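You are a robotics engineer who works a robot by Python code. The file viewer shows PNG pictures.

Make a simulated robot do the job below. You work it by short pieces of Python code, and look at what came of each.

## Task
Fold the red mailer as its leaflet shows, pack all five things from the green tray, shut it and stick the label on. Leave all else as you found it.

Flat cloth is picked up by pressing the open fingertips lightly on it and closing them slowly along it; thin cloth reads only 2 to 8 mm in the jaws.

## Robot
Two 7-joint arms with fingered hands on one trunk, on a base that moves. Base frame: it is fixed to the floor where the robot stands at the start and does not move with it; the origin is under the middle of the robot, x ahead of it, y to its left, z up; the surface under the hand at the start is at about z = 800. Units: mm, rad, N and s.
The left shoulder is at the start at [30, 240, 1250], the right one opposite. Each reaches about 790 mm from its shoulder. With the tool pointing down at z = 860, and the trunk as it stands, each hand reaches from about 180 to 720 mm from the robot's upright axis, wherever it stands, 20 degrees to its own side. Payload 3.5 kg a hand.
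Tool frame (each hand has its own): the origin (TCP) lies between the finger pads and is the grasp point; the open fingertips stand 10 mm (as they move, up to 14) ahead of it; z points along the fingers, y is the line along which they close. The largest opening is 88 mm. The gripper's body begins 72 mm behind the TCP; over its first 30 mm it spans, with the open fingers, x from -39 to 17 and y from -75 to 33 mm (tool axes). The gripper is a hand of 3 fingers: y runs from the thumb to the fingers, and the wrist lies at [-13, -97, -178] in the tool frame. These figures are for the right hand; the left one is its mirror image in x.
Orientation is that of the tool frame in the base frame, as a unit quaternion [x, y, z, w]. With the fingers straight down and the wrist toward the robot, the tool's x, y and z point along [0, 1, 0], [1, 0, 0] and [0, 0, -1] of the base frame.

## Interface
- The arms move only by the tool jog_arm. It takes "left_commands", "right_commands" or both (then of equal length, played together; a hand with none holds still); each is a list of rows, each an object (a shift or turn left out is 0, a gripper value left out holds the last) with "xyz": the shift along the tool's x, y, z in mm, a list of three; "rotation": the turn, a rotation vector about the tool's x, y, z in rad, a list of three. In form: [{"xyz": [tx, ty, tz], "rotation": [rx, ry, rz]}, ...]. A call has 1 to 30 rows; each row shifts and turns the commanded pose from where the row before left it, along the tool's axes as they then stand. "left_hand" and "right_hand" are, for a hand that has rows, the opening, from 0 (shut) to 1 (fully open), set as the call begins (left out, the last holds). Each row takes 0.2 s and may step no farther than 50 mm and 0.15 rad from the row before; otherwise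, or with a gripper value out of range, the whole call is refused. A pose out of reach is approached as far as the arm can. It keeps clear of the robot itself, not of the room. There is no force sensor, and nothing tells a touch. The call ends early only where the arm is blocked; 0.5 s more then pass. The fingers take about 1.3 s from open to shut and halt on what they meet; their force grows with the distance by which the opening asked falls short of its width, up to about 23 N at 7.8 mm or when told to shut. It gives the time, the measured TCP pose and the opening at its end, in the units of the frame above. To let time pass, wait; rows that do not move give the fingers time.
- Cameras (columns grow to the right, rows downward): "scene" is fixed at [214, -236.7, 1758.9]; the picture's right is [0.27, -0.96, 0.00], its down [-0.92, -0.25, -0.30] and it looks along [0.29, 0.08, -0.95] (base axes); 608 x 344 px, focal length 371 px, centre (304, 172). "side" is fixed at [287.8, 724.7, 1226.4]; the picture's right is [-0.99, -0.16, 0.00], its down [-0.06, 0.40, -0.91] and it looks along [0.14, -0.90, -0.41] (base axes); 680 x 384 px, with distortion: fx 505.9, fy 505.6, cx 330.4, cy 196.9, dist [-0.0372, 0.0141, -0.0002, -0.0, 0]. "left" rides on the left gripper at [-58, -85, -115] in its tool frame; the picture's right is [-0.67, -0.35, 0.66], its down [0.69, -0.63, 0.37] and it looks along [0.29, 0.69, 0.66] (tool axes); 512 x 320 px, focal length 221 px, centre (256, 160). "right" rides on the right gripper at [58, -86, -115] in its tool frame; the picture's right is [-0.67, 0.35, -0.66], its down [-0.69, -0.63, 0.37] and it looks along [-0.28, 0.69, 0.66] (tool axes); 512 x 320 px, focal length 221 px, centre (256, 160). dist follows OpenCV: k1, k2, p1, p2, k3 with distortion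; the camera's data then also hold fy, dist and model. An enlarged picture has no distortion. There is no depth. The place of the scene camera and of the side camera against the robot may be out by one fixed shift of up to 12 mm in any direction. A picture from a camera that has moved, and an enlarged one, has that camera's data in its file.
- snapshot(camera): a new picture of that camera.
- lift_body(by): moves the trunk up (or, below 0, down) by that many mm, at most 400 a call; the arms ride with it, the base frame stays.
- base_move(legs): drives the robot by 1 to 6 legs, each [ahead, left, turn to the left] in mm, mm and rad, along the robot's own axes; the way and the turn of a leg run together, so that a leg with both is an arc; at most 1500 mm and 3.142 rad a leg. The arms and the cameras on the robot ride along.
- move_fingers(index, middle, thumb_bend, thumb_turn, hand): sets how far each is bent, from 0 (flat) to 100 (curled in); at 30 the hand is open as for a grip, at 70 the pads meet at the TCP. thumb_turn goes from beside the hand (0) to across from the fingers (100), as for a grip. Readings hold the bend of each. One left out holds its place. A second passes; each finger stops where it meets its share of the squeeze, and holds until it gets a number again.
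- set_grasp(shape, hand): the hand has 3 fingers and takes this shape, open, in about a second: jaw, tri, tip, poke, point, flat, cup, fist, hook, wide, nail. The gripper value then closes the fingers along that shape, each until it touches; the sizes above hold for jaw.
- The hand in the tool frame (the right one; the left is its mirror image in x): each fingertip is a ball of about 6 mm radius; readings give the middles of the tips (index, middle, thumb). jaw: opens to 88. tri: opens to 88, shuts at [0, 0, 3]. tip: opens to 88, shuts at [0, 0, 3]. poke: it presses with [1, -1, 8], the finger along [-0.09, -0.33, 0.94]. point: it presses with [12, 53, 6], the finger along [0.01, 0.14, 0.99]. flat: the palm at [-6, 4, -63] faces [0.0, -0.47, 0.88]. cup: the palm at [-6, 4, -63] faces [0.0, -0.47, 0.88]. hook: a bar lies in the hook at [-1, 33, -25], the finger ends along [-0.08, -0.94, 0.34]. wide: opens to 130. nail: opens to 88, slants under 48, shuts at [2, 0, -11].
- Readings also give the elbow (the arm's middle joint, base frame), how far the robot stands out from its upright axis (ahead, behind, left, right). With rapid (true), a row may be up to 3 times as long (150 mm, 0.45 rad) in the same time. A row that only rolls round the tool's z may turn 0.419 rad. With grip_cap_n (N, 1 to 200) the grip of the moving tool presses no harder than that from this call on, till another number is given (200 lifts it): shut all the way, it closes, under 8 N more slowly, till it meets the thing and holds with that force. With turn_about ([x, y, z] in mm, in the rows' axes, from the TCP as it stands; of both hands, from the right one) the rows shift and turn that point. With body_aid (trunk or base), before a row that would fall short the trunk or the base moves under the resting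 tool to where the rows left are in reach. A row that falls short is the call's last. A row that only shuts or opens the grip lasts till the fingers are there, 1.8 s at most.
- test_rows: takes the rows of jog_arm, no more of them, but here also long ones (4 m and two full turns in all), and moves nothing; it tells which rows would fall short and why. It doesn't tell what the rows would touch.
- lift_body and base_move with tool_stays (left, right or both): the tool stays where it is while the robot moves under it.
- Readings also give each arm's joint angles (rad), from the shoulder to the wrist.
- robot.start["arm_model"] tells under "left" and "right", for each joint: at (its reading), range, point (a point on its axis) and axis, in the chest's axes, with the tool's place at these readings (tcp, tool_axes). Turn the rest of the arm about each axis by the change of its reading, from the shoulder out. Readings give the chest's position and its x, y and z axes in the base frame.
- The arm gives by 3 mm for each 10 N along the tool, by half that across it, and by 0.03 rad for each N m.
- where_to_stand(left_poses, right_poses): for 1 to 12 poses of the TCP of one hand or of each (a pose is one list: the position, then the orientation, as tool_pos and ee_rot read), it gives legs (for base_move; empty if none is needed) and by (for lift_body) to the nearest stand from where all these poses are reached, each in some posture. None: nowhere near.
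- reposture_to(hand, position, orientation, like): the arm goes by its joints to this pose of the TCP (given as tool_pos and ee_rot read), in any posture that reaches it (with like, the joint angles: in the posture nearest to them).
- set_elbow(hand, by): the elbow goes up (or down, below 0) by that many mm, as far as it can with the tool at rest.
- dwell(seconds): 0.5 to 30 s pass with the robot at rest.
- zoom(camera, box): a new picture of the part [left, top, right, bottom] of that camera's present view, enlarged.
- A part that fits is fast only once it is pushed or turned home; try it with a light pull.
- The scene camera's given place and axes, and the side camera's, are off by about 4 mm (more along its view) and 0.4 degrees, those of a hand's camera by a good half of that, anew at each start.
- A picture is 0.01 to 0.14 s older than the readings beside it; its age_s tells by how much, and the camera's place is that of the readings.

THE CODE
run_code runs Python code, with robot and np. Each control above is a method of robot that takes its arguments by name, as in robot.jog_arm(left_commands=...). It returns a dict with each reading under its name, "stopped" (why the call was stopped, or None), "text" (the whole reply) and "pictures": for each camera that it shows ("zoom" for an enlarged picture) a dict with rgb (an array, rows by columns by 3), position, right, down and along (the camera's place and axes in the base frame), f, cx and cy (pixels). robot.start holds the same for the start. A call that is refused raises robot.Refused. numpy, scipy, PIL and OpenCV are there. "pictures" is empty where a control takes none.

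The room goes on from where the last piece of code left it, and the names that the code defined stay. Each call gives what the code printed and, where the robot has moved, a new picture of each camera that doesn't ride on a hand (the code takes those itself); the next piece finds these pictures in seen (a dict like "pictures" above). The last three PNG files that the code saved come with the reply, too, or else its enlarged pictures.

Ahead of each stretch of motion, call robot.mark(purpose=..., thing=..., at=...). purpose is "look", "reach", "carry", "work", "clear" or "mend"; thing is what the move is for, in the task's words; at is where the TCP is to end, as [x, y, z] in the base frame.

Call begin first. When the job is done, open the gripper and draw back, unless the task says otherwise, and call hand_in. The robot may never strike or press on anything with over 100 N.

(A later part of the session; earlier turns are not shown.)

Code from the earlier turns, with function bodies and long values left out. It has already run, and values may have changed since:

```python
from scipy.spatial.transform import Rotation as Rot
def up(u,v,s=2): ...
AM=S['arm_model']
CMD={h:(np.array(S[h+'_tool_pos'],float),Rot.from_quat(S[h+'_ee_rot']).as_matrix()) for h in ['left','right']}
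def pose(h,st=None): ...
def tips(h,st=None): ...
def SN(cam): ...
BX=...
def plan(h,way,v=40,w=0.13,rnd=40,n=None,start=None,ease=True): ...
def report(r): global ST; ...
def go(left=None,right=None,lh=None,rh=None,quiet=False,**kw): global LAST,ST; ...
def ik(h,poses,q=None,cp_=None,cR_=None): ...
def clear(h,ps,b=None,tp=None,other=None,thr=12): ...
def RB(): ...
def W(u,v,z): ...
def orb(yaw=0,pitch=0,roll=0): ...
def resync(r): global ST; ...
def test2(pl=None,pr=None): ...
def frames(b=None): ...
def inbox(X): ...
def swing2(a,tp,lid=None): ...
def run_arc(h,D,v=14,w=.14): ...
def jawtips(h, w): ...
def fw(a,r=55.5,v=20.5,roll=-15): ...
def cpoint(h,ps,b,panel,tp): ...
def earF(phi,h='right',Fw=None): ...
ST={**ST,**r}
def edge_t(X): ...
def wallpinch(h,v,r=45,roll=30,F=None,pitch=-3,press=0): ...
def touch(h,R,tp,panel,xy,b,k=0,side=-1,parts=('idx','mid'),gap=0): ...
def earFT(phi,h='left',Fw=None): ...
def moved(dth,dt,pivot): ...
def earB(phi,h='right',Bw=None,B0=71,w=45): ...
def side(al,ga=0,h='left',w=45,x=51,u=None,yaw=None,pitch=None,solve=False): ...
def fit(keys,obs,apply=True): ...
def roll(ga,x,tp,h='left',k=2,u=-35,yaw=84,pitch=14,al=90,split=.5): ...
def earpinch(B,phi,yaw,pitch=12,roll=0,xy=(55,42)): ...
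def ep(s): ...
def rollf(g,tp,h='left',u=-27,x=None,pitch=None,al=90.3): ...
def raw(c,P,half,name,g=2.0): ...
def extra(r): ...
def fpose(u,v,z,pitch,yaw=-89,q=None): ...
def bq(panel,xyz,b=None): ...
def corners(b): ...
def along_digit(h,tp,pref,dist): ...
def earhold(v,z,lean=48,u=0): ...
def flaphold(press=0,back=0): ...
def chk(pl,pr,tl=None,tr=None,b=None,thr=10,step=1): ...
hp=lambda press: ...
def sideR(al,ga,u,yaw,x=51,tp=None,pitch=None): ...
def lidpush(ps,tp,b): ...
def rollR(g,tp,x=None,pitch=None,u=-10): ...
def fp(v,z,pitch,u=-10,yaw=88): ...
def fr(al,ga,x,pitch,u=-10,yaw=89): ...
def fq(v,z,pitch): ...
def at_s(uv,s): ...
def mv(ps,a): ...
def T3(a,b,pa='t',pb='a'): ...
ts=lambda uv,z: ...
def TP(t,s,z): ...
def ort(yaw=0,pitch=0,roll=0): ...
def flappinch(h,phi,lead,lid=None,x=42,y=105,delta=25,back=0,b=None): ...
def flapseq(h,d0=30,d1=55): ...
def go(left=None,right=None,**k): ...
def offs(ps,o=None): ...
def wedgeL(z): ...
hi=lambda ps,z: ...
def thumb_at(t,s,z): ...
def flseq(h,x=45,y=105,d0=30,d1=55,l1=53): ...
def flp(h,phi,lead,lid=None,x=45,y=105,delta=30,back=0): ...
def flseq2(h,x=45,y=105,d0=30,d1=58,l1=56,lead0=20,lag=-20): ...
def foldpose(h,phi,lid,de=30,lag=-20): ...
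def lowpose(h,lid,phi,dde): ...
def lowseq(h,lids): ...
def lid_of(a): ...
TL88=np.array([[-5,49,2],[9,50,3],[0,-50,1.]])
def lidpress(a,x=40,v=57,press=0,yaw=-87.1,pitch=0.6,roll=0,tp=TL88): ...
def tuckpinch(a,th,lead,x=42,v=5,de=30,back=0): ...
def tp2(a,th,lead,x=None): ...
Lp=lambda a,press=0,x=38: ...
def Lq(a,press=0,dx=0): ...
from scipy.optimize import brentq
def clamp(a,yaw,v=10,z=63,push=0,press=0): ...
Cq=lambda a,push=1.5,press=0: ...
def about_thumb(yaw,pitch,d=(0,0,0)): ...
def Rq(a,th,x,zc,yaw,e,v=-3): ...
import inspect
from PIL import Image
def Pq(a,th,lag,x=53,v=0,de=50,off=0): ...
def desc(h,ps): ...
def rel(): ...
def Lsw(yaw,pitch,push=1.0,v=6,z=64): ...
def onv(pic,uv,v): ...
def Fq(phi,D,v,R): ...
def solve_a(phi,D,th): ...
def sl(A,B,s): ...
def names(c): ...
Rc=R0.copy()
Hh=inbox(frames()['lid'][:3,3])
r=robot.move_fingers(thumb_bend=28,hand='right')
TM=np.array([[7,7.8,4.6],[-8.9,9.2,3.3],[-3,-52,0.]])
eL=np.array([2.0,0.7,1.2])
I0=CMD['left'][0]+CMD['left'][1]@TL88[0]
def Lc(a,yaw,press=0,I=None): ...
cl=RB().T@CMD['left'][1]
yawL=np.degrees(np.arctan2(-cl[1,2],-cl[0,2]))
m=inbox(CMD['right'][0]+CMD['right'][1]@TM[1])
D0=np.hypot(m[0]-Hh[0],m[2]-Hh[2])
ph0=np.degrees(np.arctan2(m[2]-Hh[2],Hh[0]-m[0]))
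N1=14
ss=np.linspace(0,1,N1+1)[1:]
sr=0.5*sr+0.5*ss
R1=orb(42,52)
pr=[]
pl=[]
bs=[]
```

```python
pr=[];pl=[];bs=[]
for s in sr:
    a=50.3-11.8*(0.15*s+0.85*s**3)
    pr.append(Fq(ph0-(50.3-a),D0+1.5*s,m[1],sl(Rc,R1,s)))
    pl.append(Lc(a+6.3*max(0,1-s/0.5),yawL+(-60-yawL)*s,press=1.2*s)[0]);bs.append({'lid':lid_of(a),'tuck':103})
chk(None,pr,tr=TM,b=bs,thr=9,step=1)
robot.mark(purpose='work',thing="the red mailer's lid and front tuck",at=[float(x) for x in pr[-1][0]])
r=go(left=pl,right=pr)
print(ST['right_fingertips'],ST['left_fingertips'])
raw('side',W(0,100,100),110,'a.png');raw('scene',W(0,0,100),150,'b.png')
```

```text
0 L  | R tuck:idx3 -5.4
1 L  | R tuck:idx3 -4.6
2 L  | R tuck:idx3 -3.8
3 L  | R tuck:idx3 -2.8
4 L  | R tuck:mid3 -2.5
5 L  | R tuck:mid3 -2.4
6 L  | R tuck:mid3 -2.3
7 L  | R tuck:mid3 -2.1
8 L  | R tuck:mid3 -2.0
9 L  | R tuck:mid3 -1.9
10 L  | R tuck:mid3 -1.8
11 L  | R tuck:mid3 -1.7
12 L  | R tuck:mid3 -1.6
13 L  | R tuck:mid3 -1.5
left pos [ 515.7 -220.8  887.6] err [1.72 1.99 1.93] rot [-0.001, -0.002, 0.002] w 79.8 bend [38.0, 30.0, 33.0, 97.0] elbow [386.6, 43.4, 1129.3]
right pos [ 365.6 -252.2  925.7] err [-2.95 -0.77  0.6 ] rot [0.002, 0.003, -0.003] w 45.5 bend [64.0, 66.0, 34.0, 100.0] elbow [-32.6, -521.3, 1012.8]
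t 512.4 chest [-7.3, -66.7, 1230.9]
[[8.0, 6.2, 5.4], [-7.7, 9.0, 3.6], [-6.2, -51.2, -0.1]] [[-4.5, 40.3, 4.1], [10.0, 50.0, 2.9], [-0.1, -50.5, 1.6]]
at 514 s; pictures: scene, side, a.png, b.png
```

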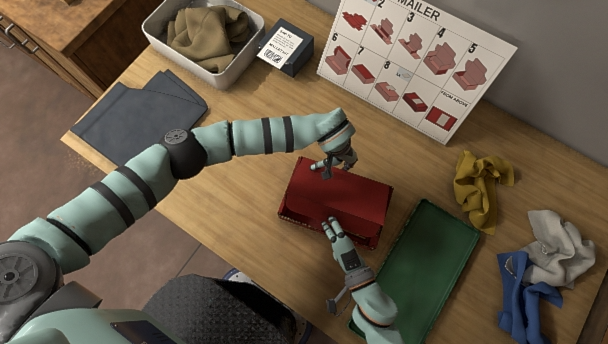

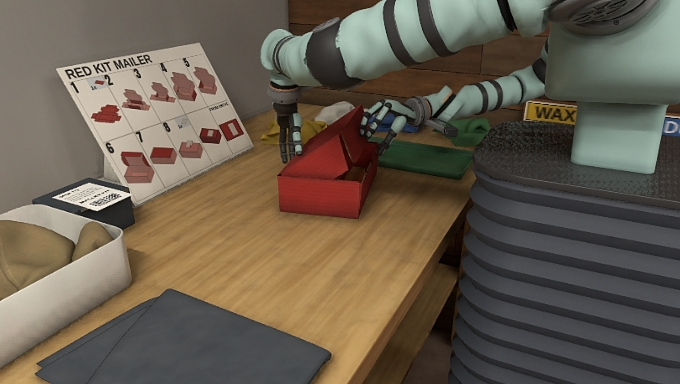

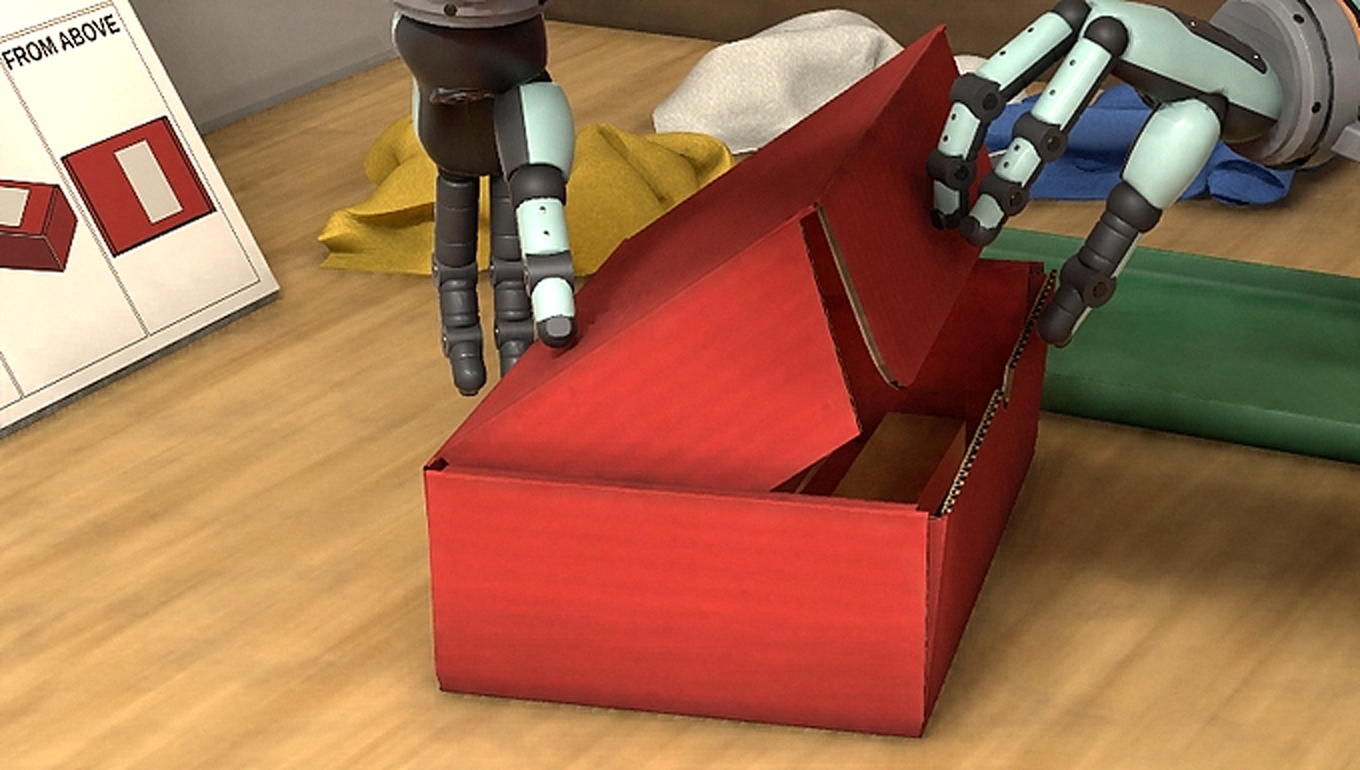

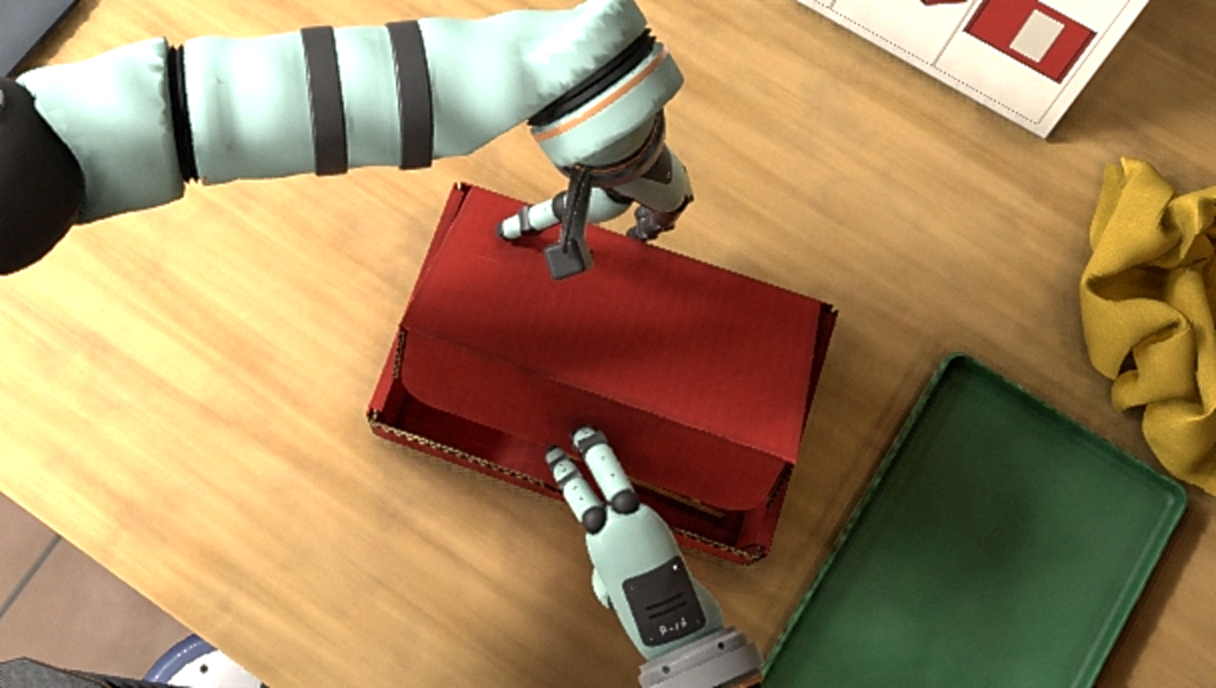

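```python
def meas(pic,h,c,t,w=None):
    H_=onv(pic,h,112.5);C_=onv(pic,c,112.5);T_=onv(pic,t,88)
    a=np.degrees(np.arctan2(C_[2]-H_[2],H_[0]-C_[0]));el=np.degrees(np.arctan2(T_[2]-C_[2],C_[0]-T_[0]))
    print('hinge',np.round(H_,1),'crease',np.round(C_,1),'tip',np.round(T_,1),'a %.1f th %.1f tipR %.1f'%(a,a-el,np.hypot(*(T_-H_)[[0,2]])),'wall',None if w is None else np.round(onv(pic,w,120.3),1));return a,a-el
a_,t_=meas('a',(438,461),(815,204),(911,380),(947,514))
BX['lid']=lid_of(a_);BX['tuck']=t_;rel()
```

```text
hinge [ 75.8 112.5  74.7] crease [-43.2 112.5 165.1] tip [-68.4  88.  104. ] a 37.2 th 104.8 tipR 147.1 wall [-85.5 120.3  74.4]
R tips box [array([-78.4,   9.1, 127.3]), array([-67.7,  -2.4, 130.5]), array([-98.6, -27.8,  85.4])]
R tips tuck [array([ 49.2,   9.1, -19.7]), array([ 42.1,  -2.4, -11.1]), array([ 95.6, -27.8, -22.5])]
L tips box [array([81.8,  7.7, 66. ]), array([98.9,  7. , 62.7]), array([ 45.3,  79.3, 108.7])]
L idx on B [64.6  7.7 -3.9] thumb on lid [46.8 79.3 -7.4]
Dc [165.1, 156.1]
at 514 s; pictures: none, as the robot has not moved
```

```python
d=-2.3*RB()[:,0];BX['x']+=d[0];BX['y']+=d[1];Hh=inbox(frames()['lid'][:3,3])
m=inbox(CMD['right'][0]+CMD['right'][1]@TM[1]);D0=np.hypot(m[0]-Hh[0],m[2]-Hh[2]);ph0=np.degrees(np.arctan2(m[2]-Hh[2],Hh[0]-m[0]));print(m,D0,ph0)
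eL=np.array([1.7,1.9,1.9]);TLa=np.array([[-4.5,40.3,4.1],[10,50,2.9],[-0.1,-50.5,1.6]])
Ia=CMD['left'][0]+CMD['left'][1]@TLa[0]
def Lc(a,yaw,press=0,back=0):
    I=Ia+back*RB()[:,0];Tl=np.linalg.inv(frames({**BX,'lid':lid_of(a)})['lid'])
    g=lambda pt:(Tl@np.r_[I+eL+orb(yaw,pt)@(TLa[2]-TLa[0]),1])
    pt=brentq(lambda pt:g(pt)[2]+7.9-press,-60,25);R=orb(yaw,pt);return (I-R@TLa[0],R),pt,g(pt)[:3]
print(desc('left',CMD['left']),[(pp,round(Lc(37.2,-60,pp)[1],1)) for pp in(0,1,2)])
N2=10;ss=np.linspace(0,1,N2+1)[1:];sr=0.5*(0.5-0.5*np.cos(np.pi*ss))+0.5*ss
pr=[];pl=[];bs=[]
for s in sr:
    a=37.2-17.2*s
    pr.append(Fq(ph0-14.6*s,D0+2.0*s,m[1],sl(R1,orb(42,56),s)))
    pl.append(Lc(a,-60+8*s,press=1.7+0.5*s)[0]);bs.append({'lid':lid_of(a),'tuck':101})
print(np.round([np.linalg.norm(b[0]-a[0]) for a,b in zip([CMD['left']]+pl,pl)],1))
chk(pl,pr,tl=TLa,tr=np.array(ST['right_fingertips']),b=bs,thr=9,step=3);print(test2(pl,pr))
```

```text
[-61.82  -2.31 130.31] 150.58548679390296 21.761757583403615
tcp [69. 37. 86.] wrist [ 77.  50. 288.] cam [  6.  31. 227.] z-el -63 z-yaw 120 x-el 0 [(0, -25.8), (1, -25.1), (2, -24.3)]
[1.7 0.6 0.7 0.8 0.9 0.9 0.9 0.8 0.6 0.5]
0 L B:idx3 -3.1; lid:th3 -4.2 | R F:th3 6.4; tuck:mid3 -4.1
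3 L B:idx3 -3.1; lid:th3 -4.3 | R F:th3 7.1; tuck:mid3 -3.3
6 L B:idx3 -3.1; lid:th3 -4.4 | R tuck:mid3 -2.4
9 L B:idx3 -3.1; lid:th3 -4.5 | R lid:mid2 7.9; tuck:mid3 -1.8
every row is in reach
at 516 s; pictures: scene, side
```

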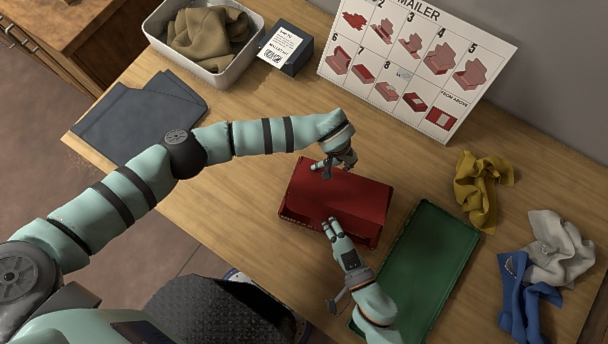

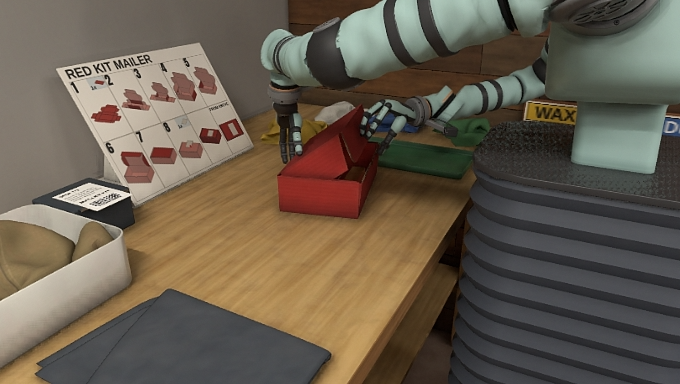

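```python
pl=[Lc(37.2-17.2*s,-60+8*s,press=-1.0+2.4*min(1,s*1.5))[0] for s in sr]
robot.mark(purpose='work',thing="the red mailer's lid and front tuck",at=[float(x) for x in pr[-1][0]])
r=go(left=pl,right=pr)
print(ST['right_fingertips'],ST['left_fingertips'])
raw('side',W(0,100,100),110,'a.png');raw('scene',W(0,0,100),150,'b.png')
```

```text
left pos [ 509.8 -220.2  882.5] err [1.78 2.2  1.83] rot [-0.004, -0.001, -0.005] w 78.5 bend [37.0, 30.0, 35.0, 98.0] elbow [382.2, 81.9, 1105.8]
right pos [ 355.6 -250.9  887.7] err [-1.74 -0.52 -0.03] rot [-0.001, 0.009, 0.002] w 45.5 bend [64.0, 70.0, 35.0, 100.0] elbow [-52.6, -489.6, 989.6]
t 518.1 chest [-7.4, -66.6, 1230.9]
[[8.0, 6.2, 5.4], [-8.2, 6.6, 3.6], [-6.2, -51.2, -0.1]] [[-4.7, 41.5, 3.0], [10.0, 50.0, 2.9], [-0.1, -50.5, 1.6]]
at 519 s; pictures: scene, side, a.png, b.png
```

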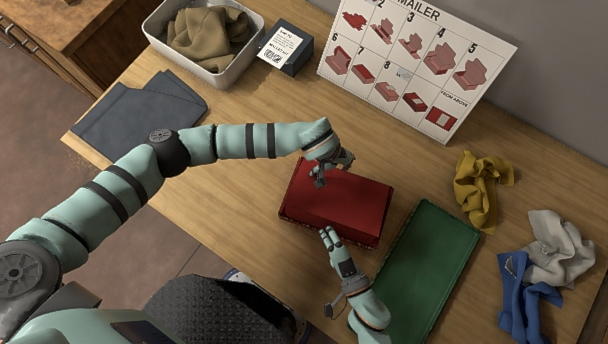

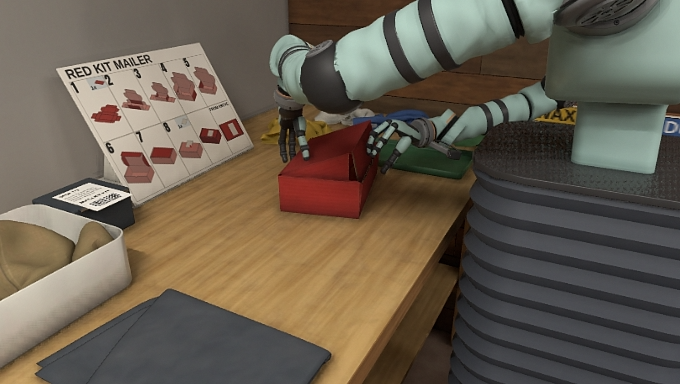

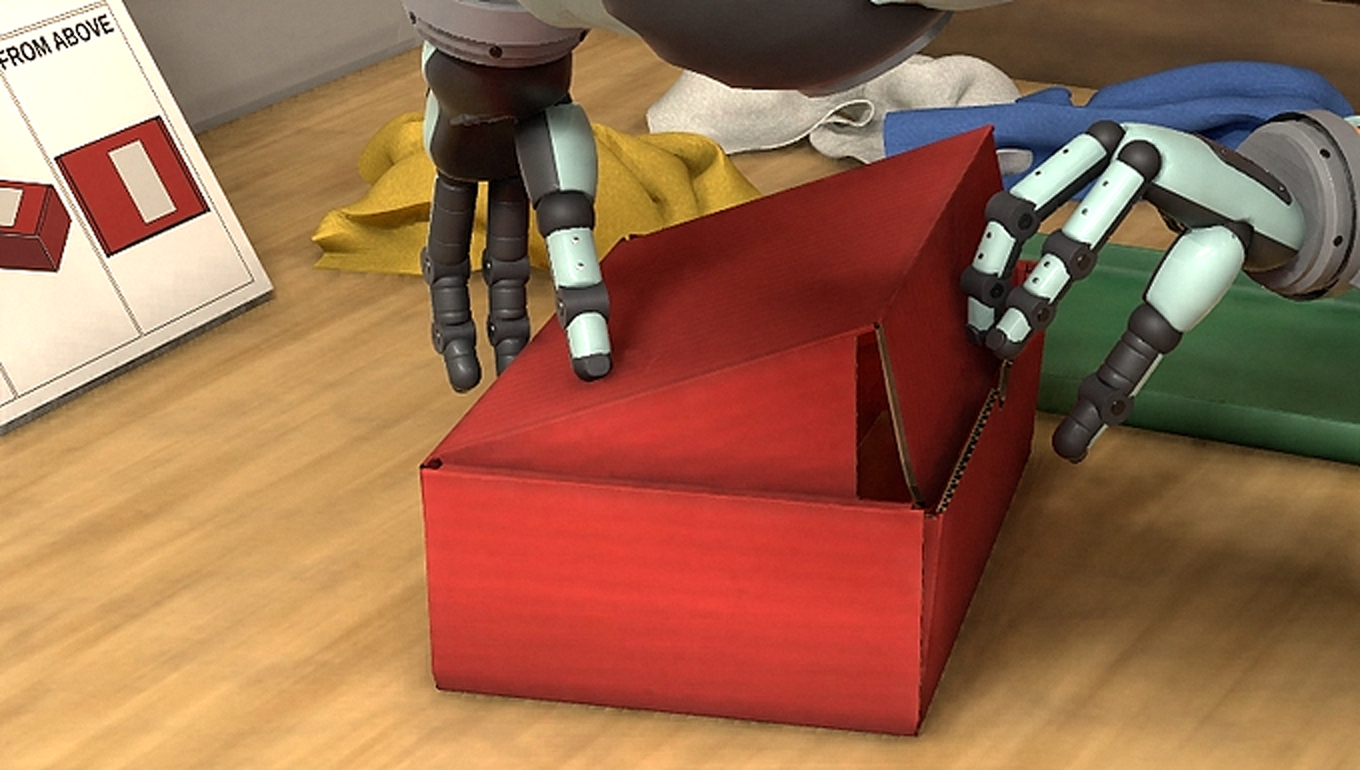

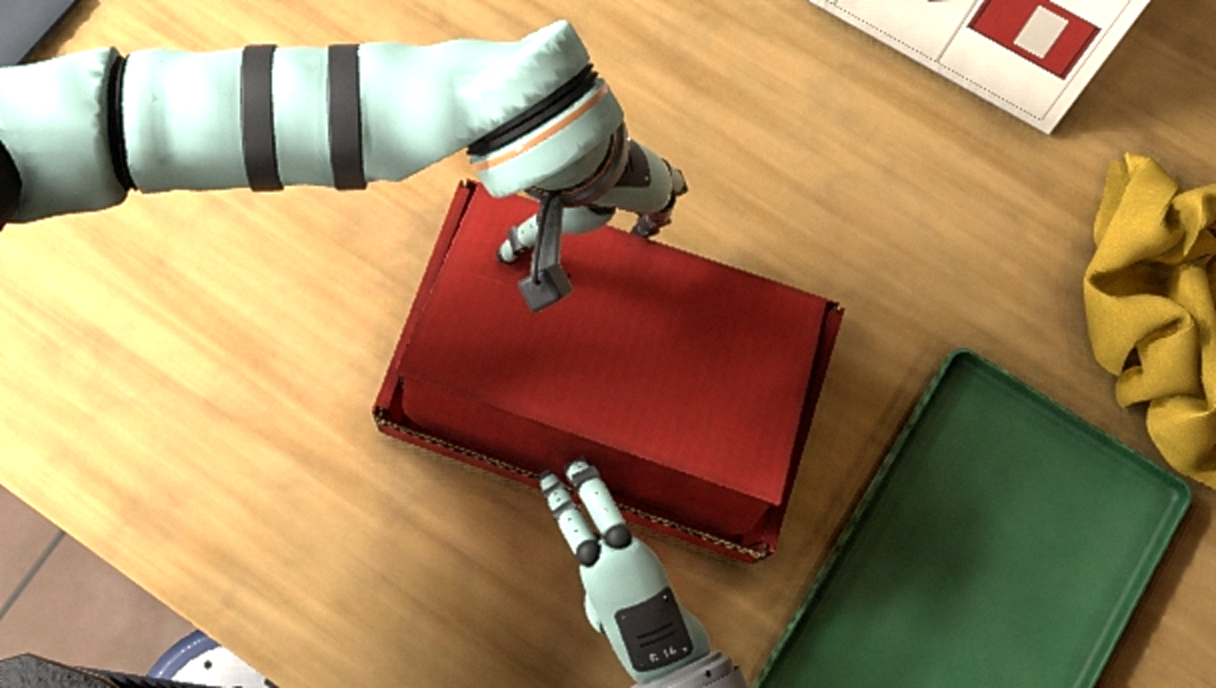

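```python
print(np.round(onv('a',(433,460),112.5),1),np.round(onv('a',(877,324),112.5),1),np.round(onv('a',(936,513),120.3),1))
N3=12;ss=np.linspace(0,1,N3+1)[1:];sr=0.5*(0.5-0.5*np.cos(np.pi*ss))+0.5*ss
pl=[Lc(20-20*s,-52+7*s,press=1.4+1.2*s,back=3*s)[0] for s in sr];bs=[{'lid':lid_of(20-20*s),'tuck':96-9*s} for s in sr]
Pc,Rr=CMD['right']
out=lambda t:(Pc+RB()@np.array([-28*min(1,t*1.3)**1.0,0,42*t*t*(3-2*t)]),sl(Rr,orb(42,45),t))
pr=[out(max(0,(s-0.12)/0.88)) for s in sr]
chk(pl,pr,tl=TLa,tr=np.array(ST['right_fingertips']),b=bs,thr=7,step=1);print(desc('left',pl[-1]),Lc(0,-45,2.6,3)[1:])
robot.mark(purpose='work',thing="the red mailer's lid",at=[float(x) for x in pl[-1][0]])
r=go(left=pl,right=pr)
print(ST['right_fingertips'],ST['left_fingertips'])
raw('side',W(0,100,70),110,'a.png');raw('scene',W(0,0,75),150,'b.png')
```

```text
[ 77.6 112.5  75.1] [-61.7 112.5 129.9] [-81.8 120.3  74.6]
0 L B:idx3 -3.0; lid:th3 -3.8 | R lid:mid2 6.9; tuck:mid3 -4.5
1 L B:idx3 -2.8; lid:th3 -3.8 | R lid:mid2 4.9; tuck:mid3 -4.5
2 L B:idx3 -2.6; lid:th3 -3.9 | R lid:mid2 5.1; tuck:mid3 -1.1
3 L B:idx3 -2.3; lid:th3 -4.0 | R lid:mid2 6.1; tuck:mid3 3.4
4 L B:idx3 -2.0; lid:th3 -4.1 | R 
5 L B:idx3 -1.6; lid:th3 -4.1 | R 
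6 L B:idx3 -1.3; lid:th3 -4.2 | R 
7 L B:idx3 -1.0; lid:th3 -4.3 | R 
8 L B:idx3 -0.7; lid:th3 -4.4 | R 
9 L B:idx3 -0.5; lid:th3 -4.4 | R 
10 L B:idx3 -0.3; lid:th3 -4.5 | R 
11 L B:idx3 -0.1; lid:th3 -4.5 | R 
tcp [61. 37. 73.] wrist [ 18.  98. 262.] cam [-30.  46. 198.] z-el -83 z-yaw 135 x-el 0 (-7.231817123851598, array([51.46, 74.22, -5.3 ]))
left pos [ 512.9 -221.   878.8] err [7.47 1.98 5.69] rot [0.029, 0.057, -0.055] w 75.8 bend [31.0, 30.0, 38.0, 96.0] elbow [361.9, 95.8, 1059.2]
right pos [ 328.5 -249.7  929.2] err [-0.9  -1.27 -0.53] rot [-0.0, -0.002, -0.003] w 45.5 bend [64.0, 68.0, 35.0, 100.0] elbow [-47.7, -543.7, 1040.1]
t 522.2 chest [-7.7, -65.4, 1230.0]
[[8.0, 6.2, 5.4], [-8.4, 7.8, 3.9], [-6.2, -51.2, -0.1]] [[-4.7, 48.8, 2.0], [10.0, 50.0, 2.9], [-3.3, -49.3, 0.5]]
at 523 s; pictures: scene, side, a.png, b.png
```

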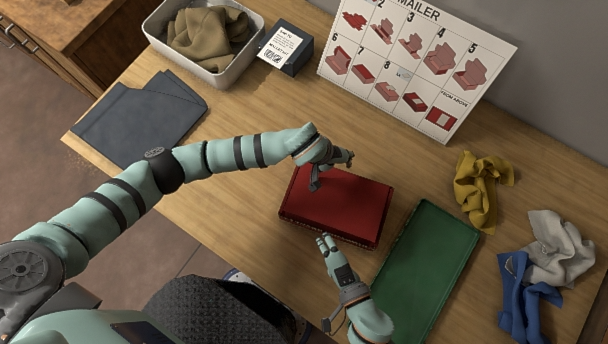

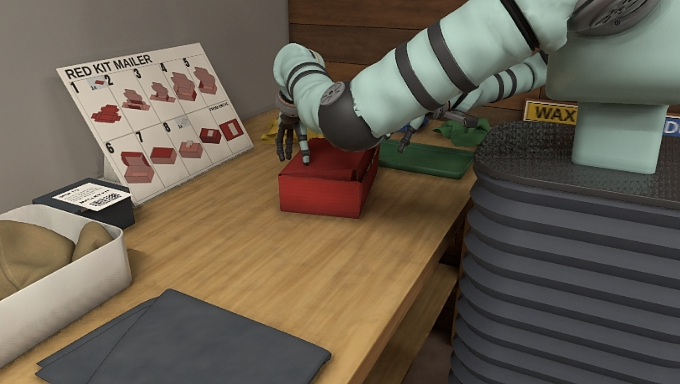

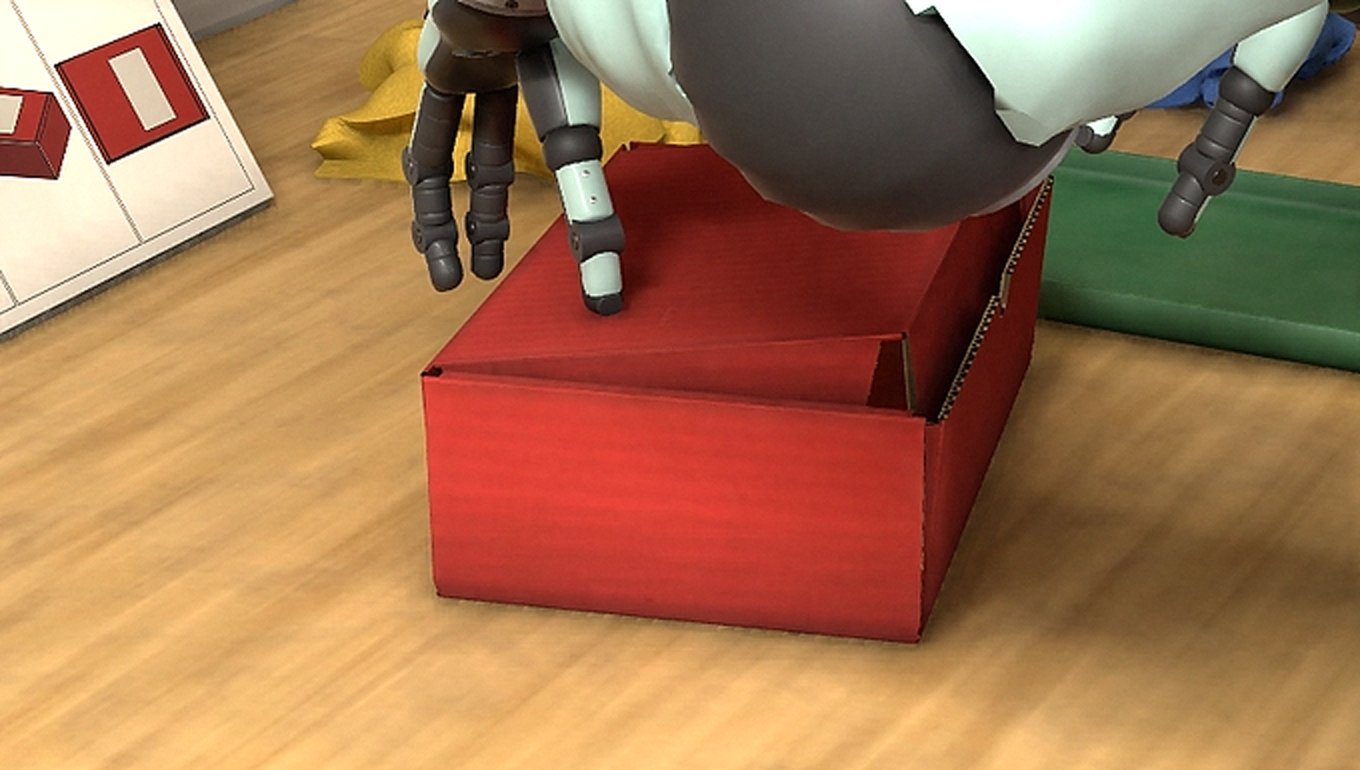

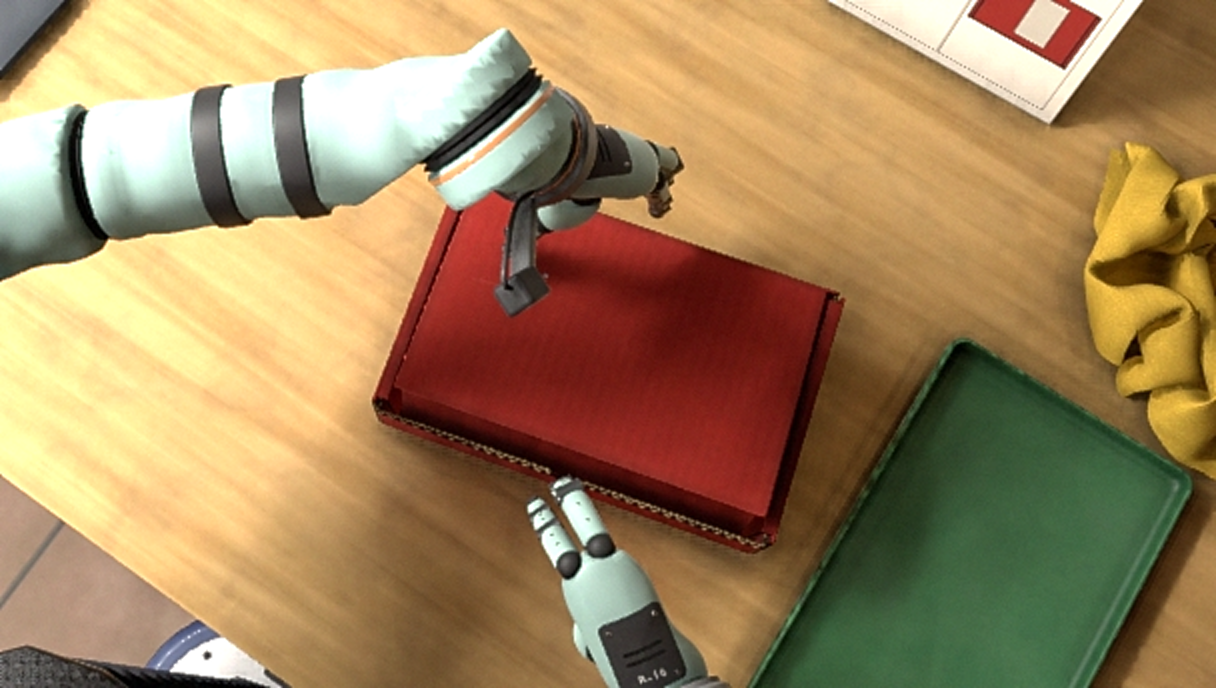

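```python
print(LAST['text'])
o_=ik('left',[CMD['left']]);print(np.round(o_[0][0],3),o_[0][3]);print(AM['left']['range'])
print('hinge',np.round(onv('a',(433,368),112.5),1),'crease',np.round(onv('a',(904,334),112.5),1),'tuck at wall level',np.round(onv('a',(912,408),107.5),1),'wall',np.round(onv('a',(940,421),120.3),1))
print('thumb',inbox(tips('left')[2]),'cmd',inbox(CMD['left'][0]+CMD['left'][1]@TLa[2]))
raw('scene',W(-75,90,80),45,'c.png',g=2.5);raw('scene',W(-75,-90,80),45,'d.png',g=2.5)
r=robot.snapshot(camera='right');Image.fromarray(r['pictures']['right']['rgb']).resize((1024,640)).save('e.png')
```

```text
time_s: 522.2
left_tool_pos: [512.9, -221.0, 878.8]
left_ee_rot: [0.942, 0.322, -0.042, -0.083]
left_width: 75.8
left_shape: jaw
left_bend: [31.0, 30.0, 38.0, 96.0]
left_fingertips: [[-4.7, 48.8, 2.0], [10.0, 50.0, 2.9], [-3.3, -49.3, 0.5]]
left_joint angles: [0.934, 0.311, -0.792, 1.29, -2.843, 1.466, 3.016]
left_elbow: [361.9, 95.8, 1059.2]
right_tool_pos: [328.5, -249.7, 929.2]
right_ee_rot: [0.406, 0.83, 0.344, 0.169]
right_width: 45.5
right_shape: fingers
right_bend: [64.0, 68.0, 35.0, 100.0]
right_fingertips: [[8.0, 6.2, 5.4], [-8.4, 7.8, 3.9], [-6.2, -51.2, -0.1]]
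right_joint angles: [0.241, 0.937, -0.852, 2.128, -0.124, -0.052, 0.869]
right_elbow: [-47.7, -543.7, 1040.1]
left joints allow a turn about the tool's z of: [1.047, 0.0]
right joints allow a turn about the tool's z of: [1.571, -4.014]
trunk travel left (down, up): [-306.0, 148.0]
robot x, y, heading: [2.1, -71.9, -0.316]
stands out: [599.0, 264.0, 345.0, 541.0]
chest position: [-7.7, -65.4, 1230.0]
chest axes: [[0.9484, -0.311, -0.0616], [0.3116, 0.9502, 0.0008], [0.0583, -0.02, 0.9981]]
[ 0.88  0.29 -0.78  1.34 -2.86  1.44  3.  ] 0.12094676942061268
[[-1.15192, 2.96706], [-0.40143, 2.56563], [-2.56563, 2.56563], [0.03491, 2.51327], [-2.86234, 2.86234], [-2.86234, 2.86234], [-3.00197, 3.00197]]
hinge [ 77.6 112.5  74.9] crease [-70.3 112.5  98.3] tuck at wall level [-72.4 107.5  72.7] wall [-83.1 120.3  74.6]
thumb [33.25 73.3  87.44] cmd [25.   72.2  77.88]
at 527 s; pictures: c.png, d.png, e.png
```

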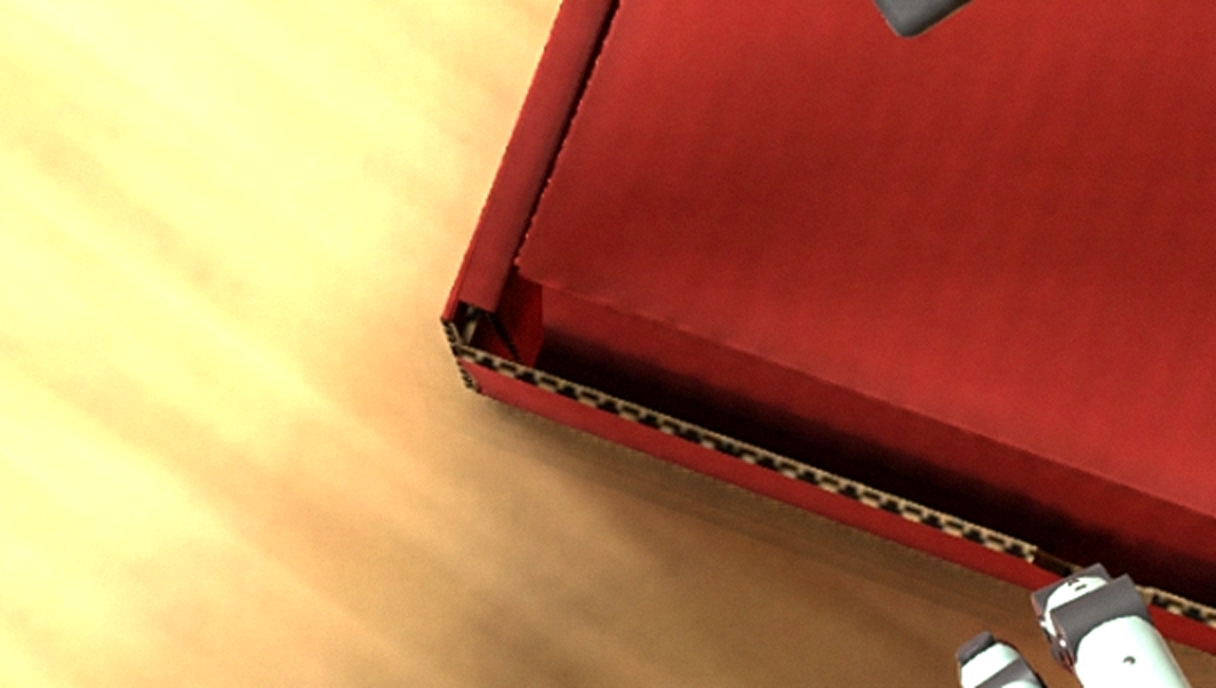

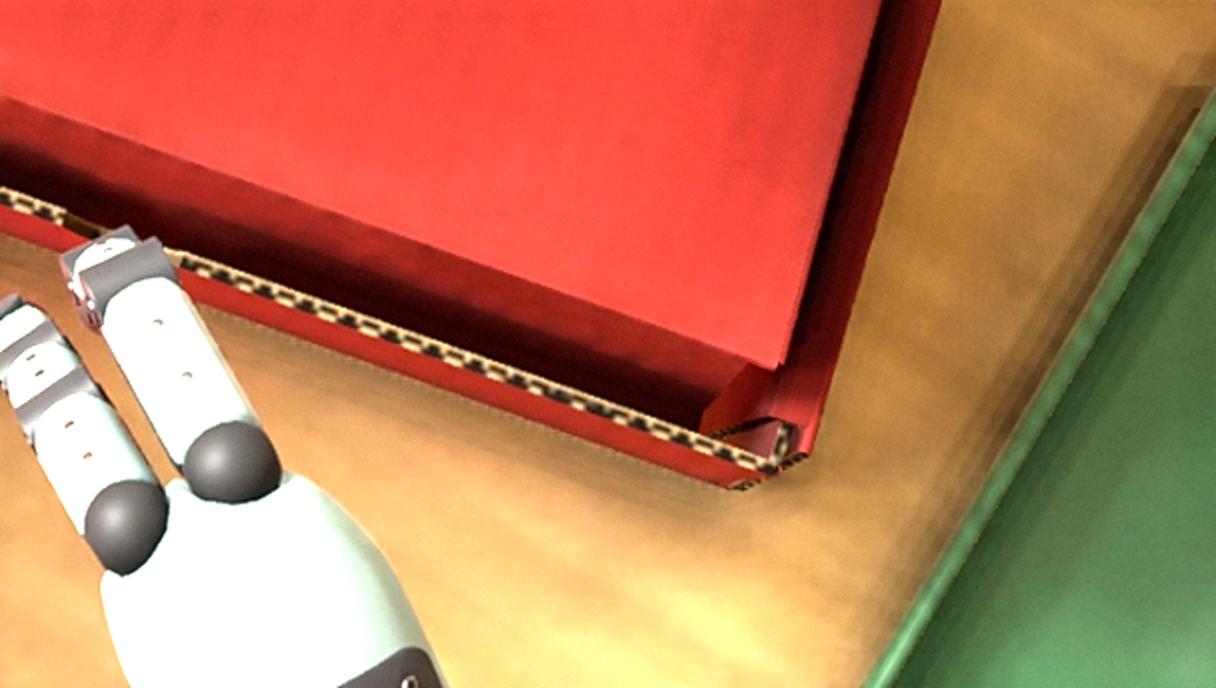

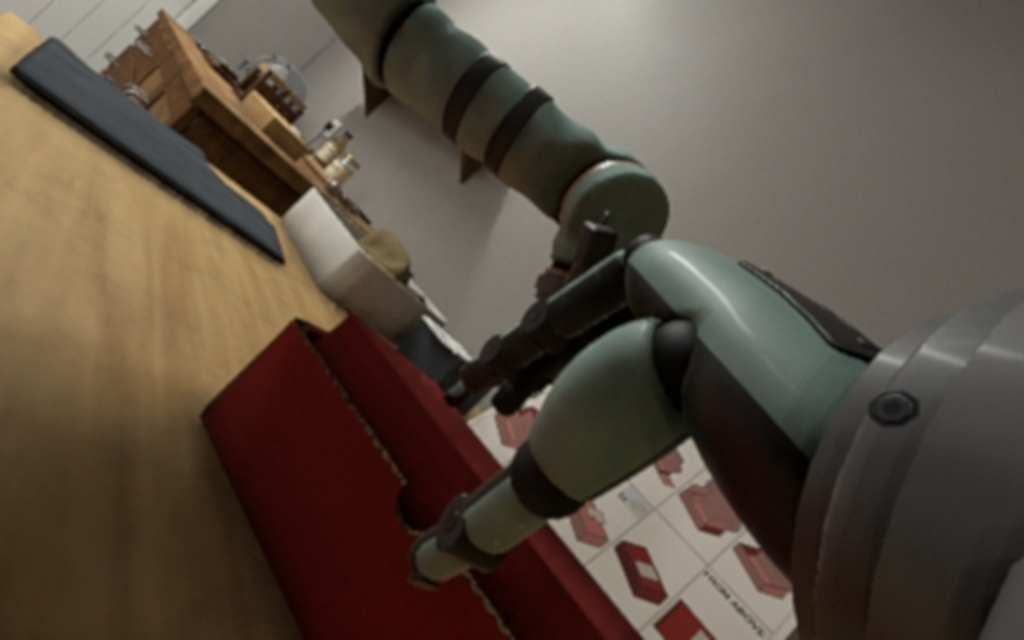

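```python
LP=np.array([790,15,870.])
raw('scene',LP,75,'c.png',g=1.0);raw('side',LP,75,'d.png',g=1.3)
r=robot.snapshot(camera='left');Image.fromarray(r['pictures']['left']['rgb']).resize((1024,640)).save('e.png')
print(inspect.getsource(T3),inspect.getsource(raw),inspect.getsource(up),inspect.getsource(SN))
```

```text
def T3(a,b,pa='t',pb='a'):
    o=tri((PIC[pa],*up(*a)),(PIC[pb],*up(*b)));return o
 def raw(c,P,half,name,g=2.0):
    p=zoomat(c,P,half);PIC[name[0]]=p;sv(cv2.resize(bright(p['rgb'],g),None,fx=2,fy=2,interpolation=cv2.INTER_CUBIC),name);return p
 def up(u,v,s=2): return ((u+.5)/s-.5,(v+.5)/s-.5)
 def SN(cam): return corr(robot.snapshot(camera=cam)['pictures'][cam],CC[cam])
at 531 s; pictures: c.png, d.png, e.png
```

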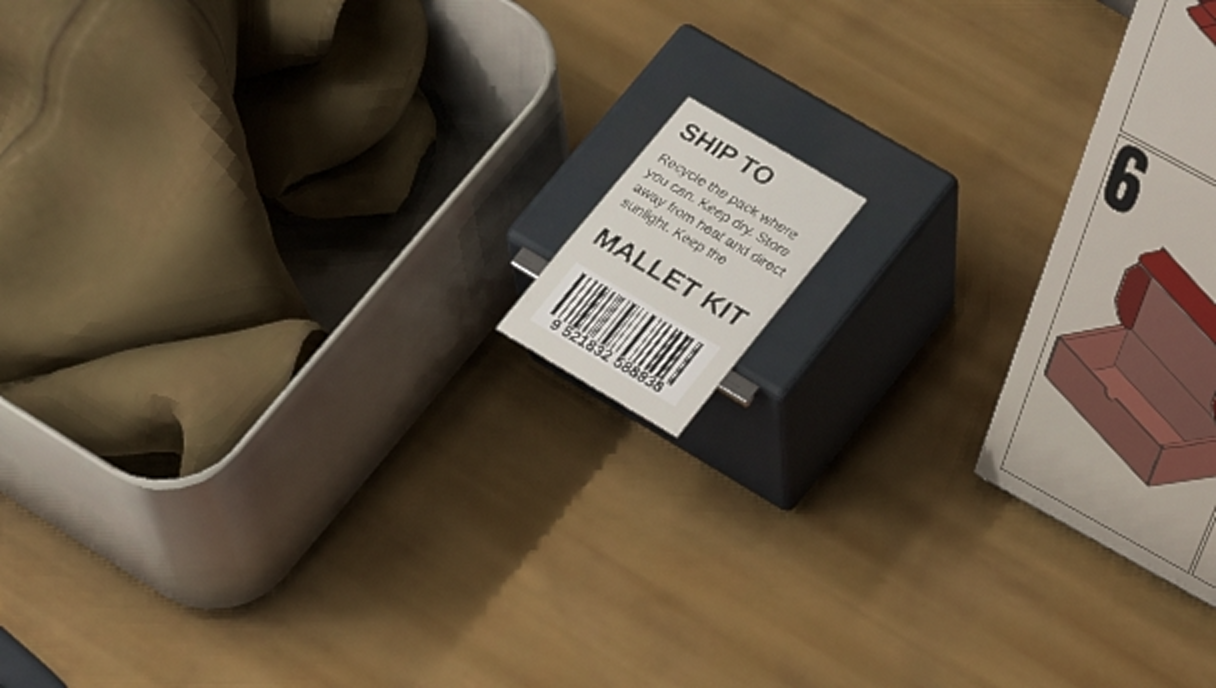

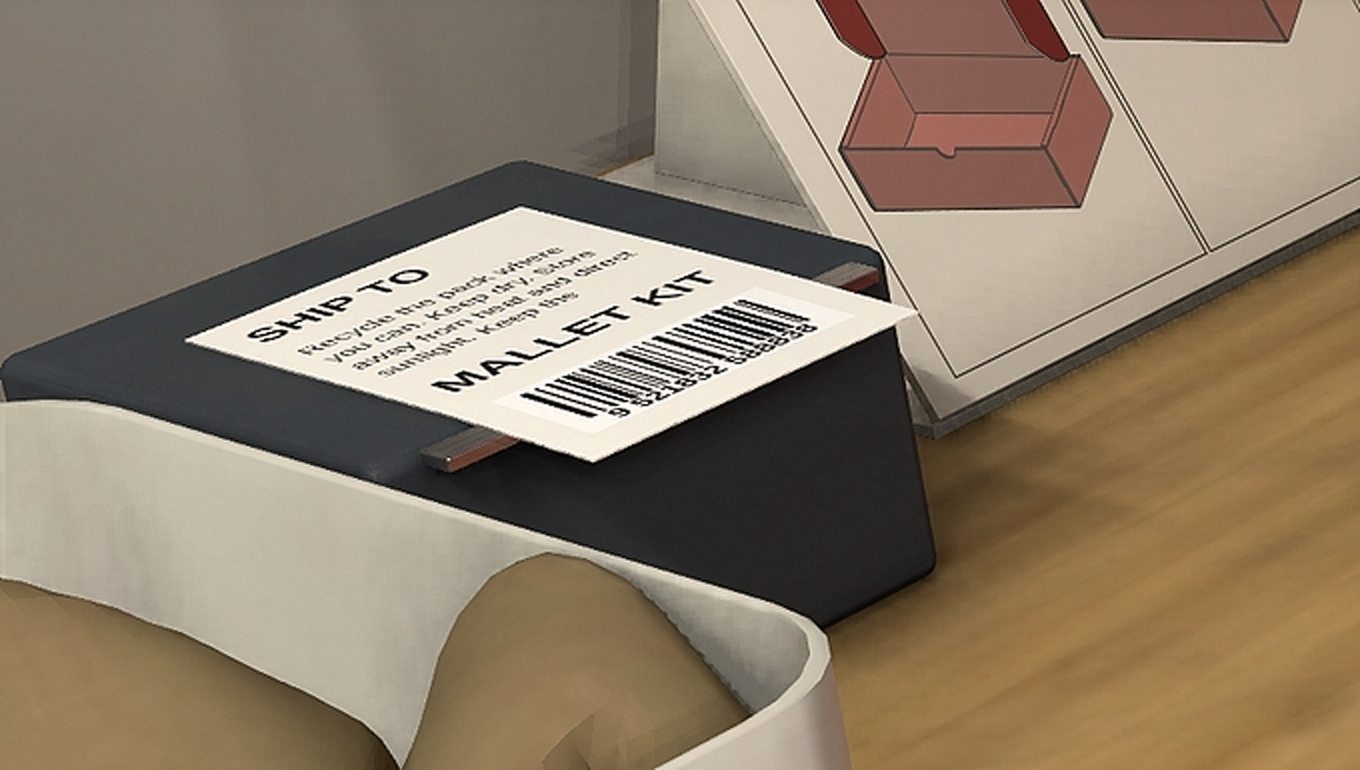

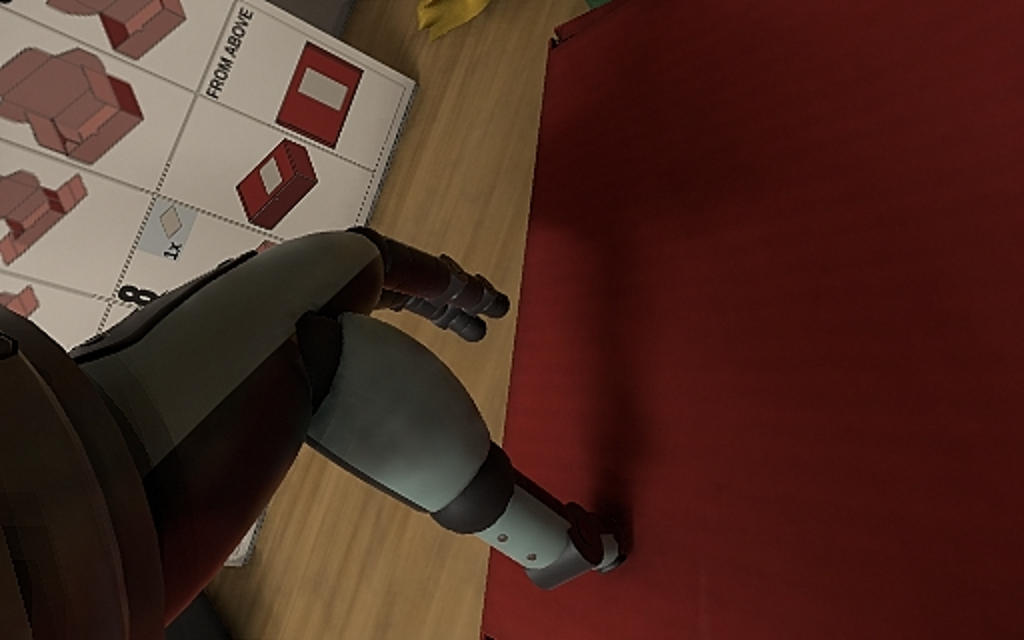

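```python
d=1.2*RB()[:,0];BX['x']+=d[0];BX['y']+=d[1];BX['lid']=lid_of(9);BX['tuck']=93
TC0=jawtips('right',0)
w1=(W(-70,-10,128),orb(42,24));w2=(W(-57,-10,110),orb(42,18));w3=(W(-58,-10,82.5),orb(42,18))
pr1=plan('right',[w1,w2],v=12,w=0.1,rnd=15,n=8);pr2=plan('right',[w3],start=w2,n=7)
pr=pr1+pr2+[w3]
resync(LAST) if False else None
Lup=Lc(20,-54,0,8)[0];Lup=(Lup[0]+[0,0,25],Lup[1])
pl=[CMD['left']]*8+plan('left',[Lup],n=8)
for i,(pa,pb) in enumerate(zip(pl,pr)):
    tp=TC0.copy();tp[2,1]=min(-7,-51+7.5*max(0,i-1))
    print(i,clear('right',pb,None,tp,other=('left',pa,TL88),thr=14))
print(test2(pl,pr))
```

```text
0 
1 
2 
3 
4 
5 lid:th3 7.7; tuck:th3 7.9
6 lid:th3 0.7; tuck:th3 2.1
7 lid:th3 0.9; tuck:th3 4.2
8 lid:th3 -3.0; tuck:th3 1.6
9 lid:th3 -6.9; tuck:th3 -0.7
10 lid:th3 -7.8; tuck:th3 -2.9
11 lid:th3 -6.7; tuck:th3 -4.9
12 lid:idx3 -6.2; tuck:th3 -5.9
13 F:th3 13.9; lid:idx3 -7.1; tuck:th3 -7.8
14 F:th3 11.6; lid:idx2 -8.6; tuck:th3 -7.7
15 F:th3 11.6; lid:idx2 -8.6; tuck:th3 -7.7
every row is in reach
at 533 s; pictures: scene, side
```

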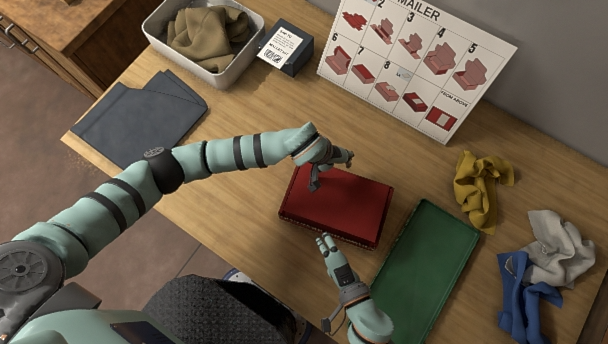

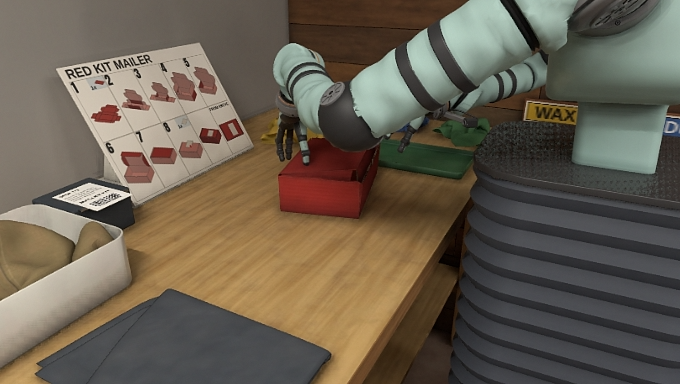

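```python
w1=(W(-72,-10,130),orb(42,25));w2=(W(-52,-10,124),orb(42,18));w3=(W(-52,-10,82.5),orb(42,18))
pr=plan('right',[w1,w2],rnd=15,n=7,ease=False)+plan('right',[w3],start=w2,n=8)+[w3]
pl=[CMD['left']]*9+plan('left',[Lup],n=7)
robot.mark(purpose='work',thing="the red mailer's lid",at=[float(x) for x in w3[0]])
r=go(left=pl,right=pr,rh=0,grip_cap_n=15)
print(ST['right_fingertips'],[np.round(inbox(t),1) for t in tips('right')],ST['left_joint angles'])
raw('side',W(0,100,70),110,'a.png');raw('scene',W(0,0,75),150,'b.png')
```

```text
left pos [ 524.4 -224.5  909.3] err [ 7.41 -2.4   4.39] rot [0.017, 0.036, -0.044] w 85.5 bend [31.0, 30.0, 30.0, 97.0] elbow [380.2, 66.9, 1105.4]
right pos [ 389.7 -264.1  882.5] err [-1.3  -2.31  0.  ] rot [0.0, 0.002, -0.006] w 0.0 bend [72.0, 71.0, 72.0, 100.0] elbow [105.5, -561.4, 1139.9]
t 536.6 chest [-6.1, -66.8, 1230.5]
[[5.1, -2.4, 1.4], [-9.3, 1.2, 3.1], [-2.0, -0.1, 1.8]] [array([-57.9,  -9.8,  80.4]), array([-45.4, -17.9,  79.9]), array([-51.5, -13.6,  80.8])] [1.11, 0.286, -0.836, 1.094, -2.683, 1.599, 2.759]
at 537 s; pictures: scene, side, a.png, b.png
```

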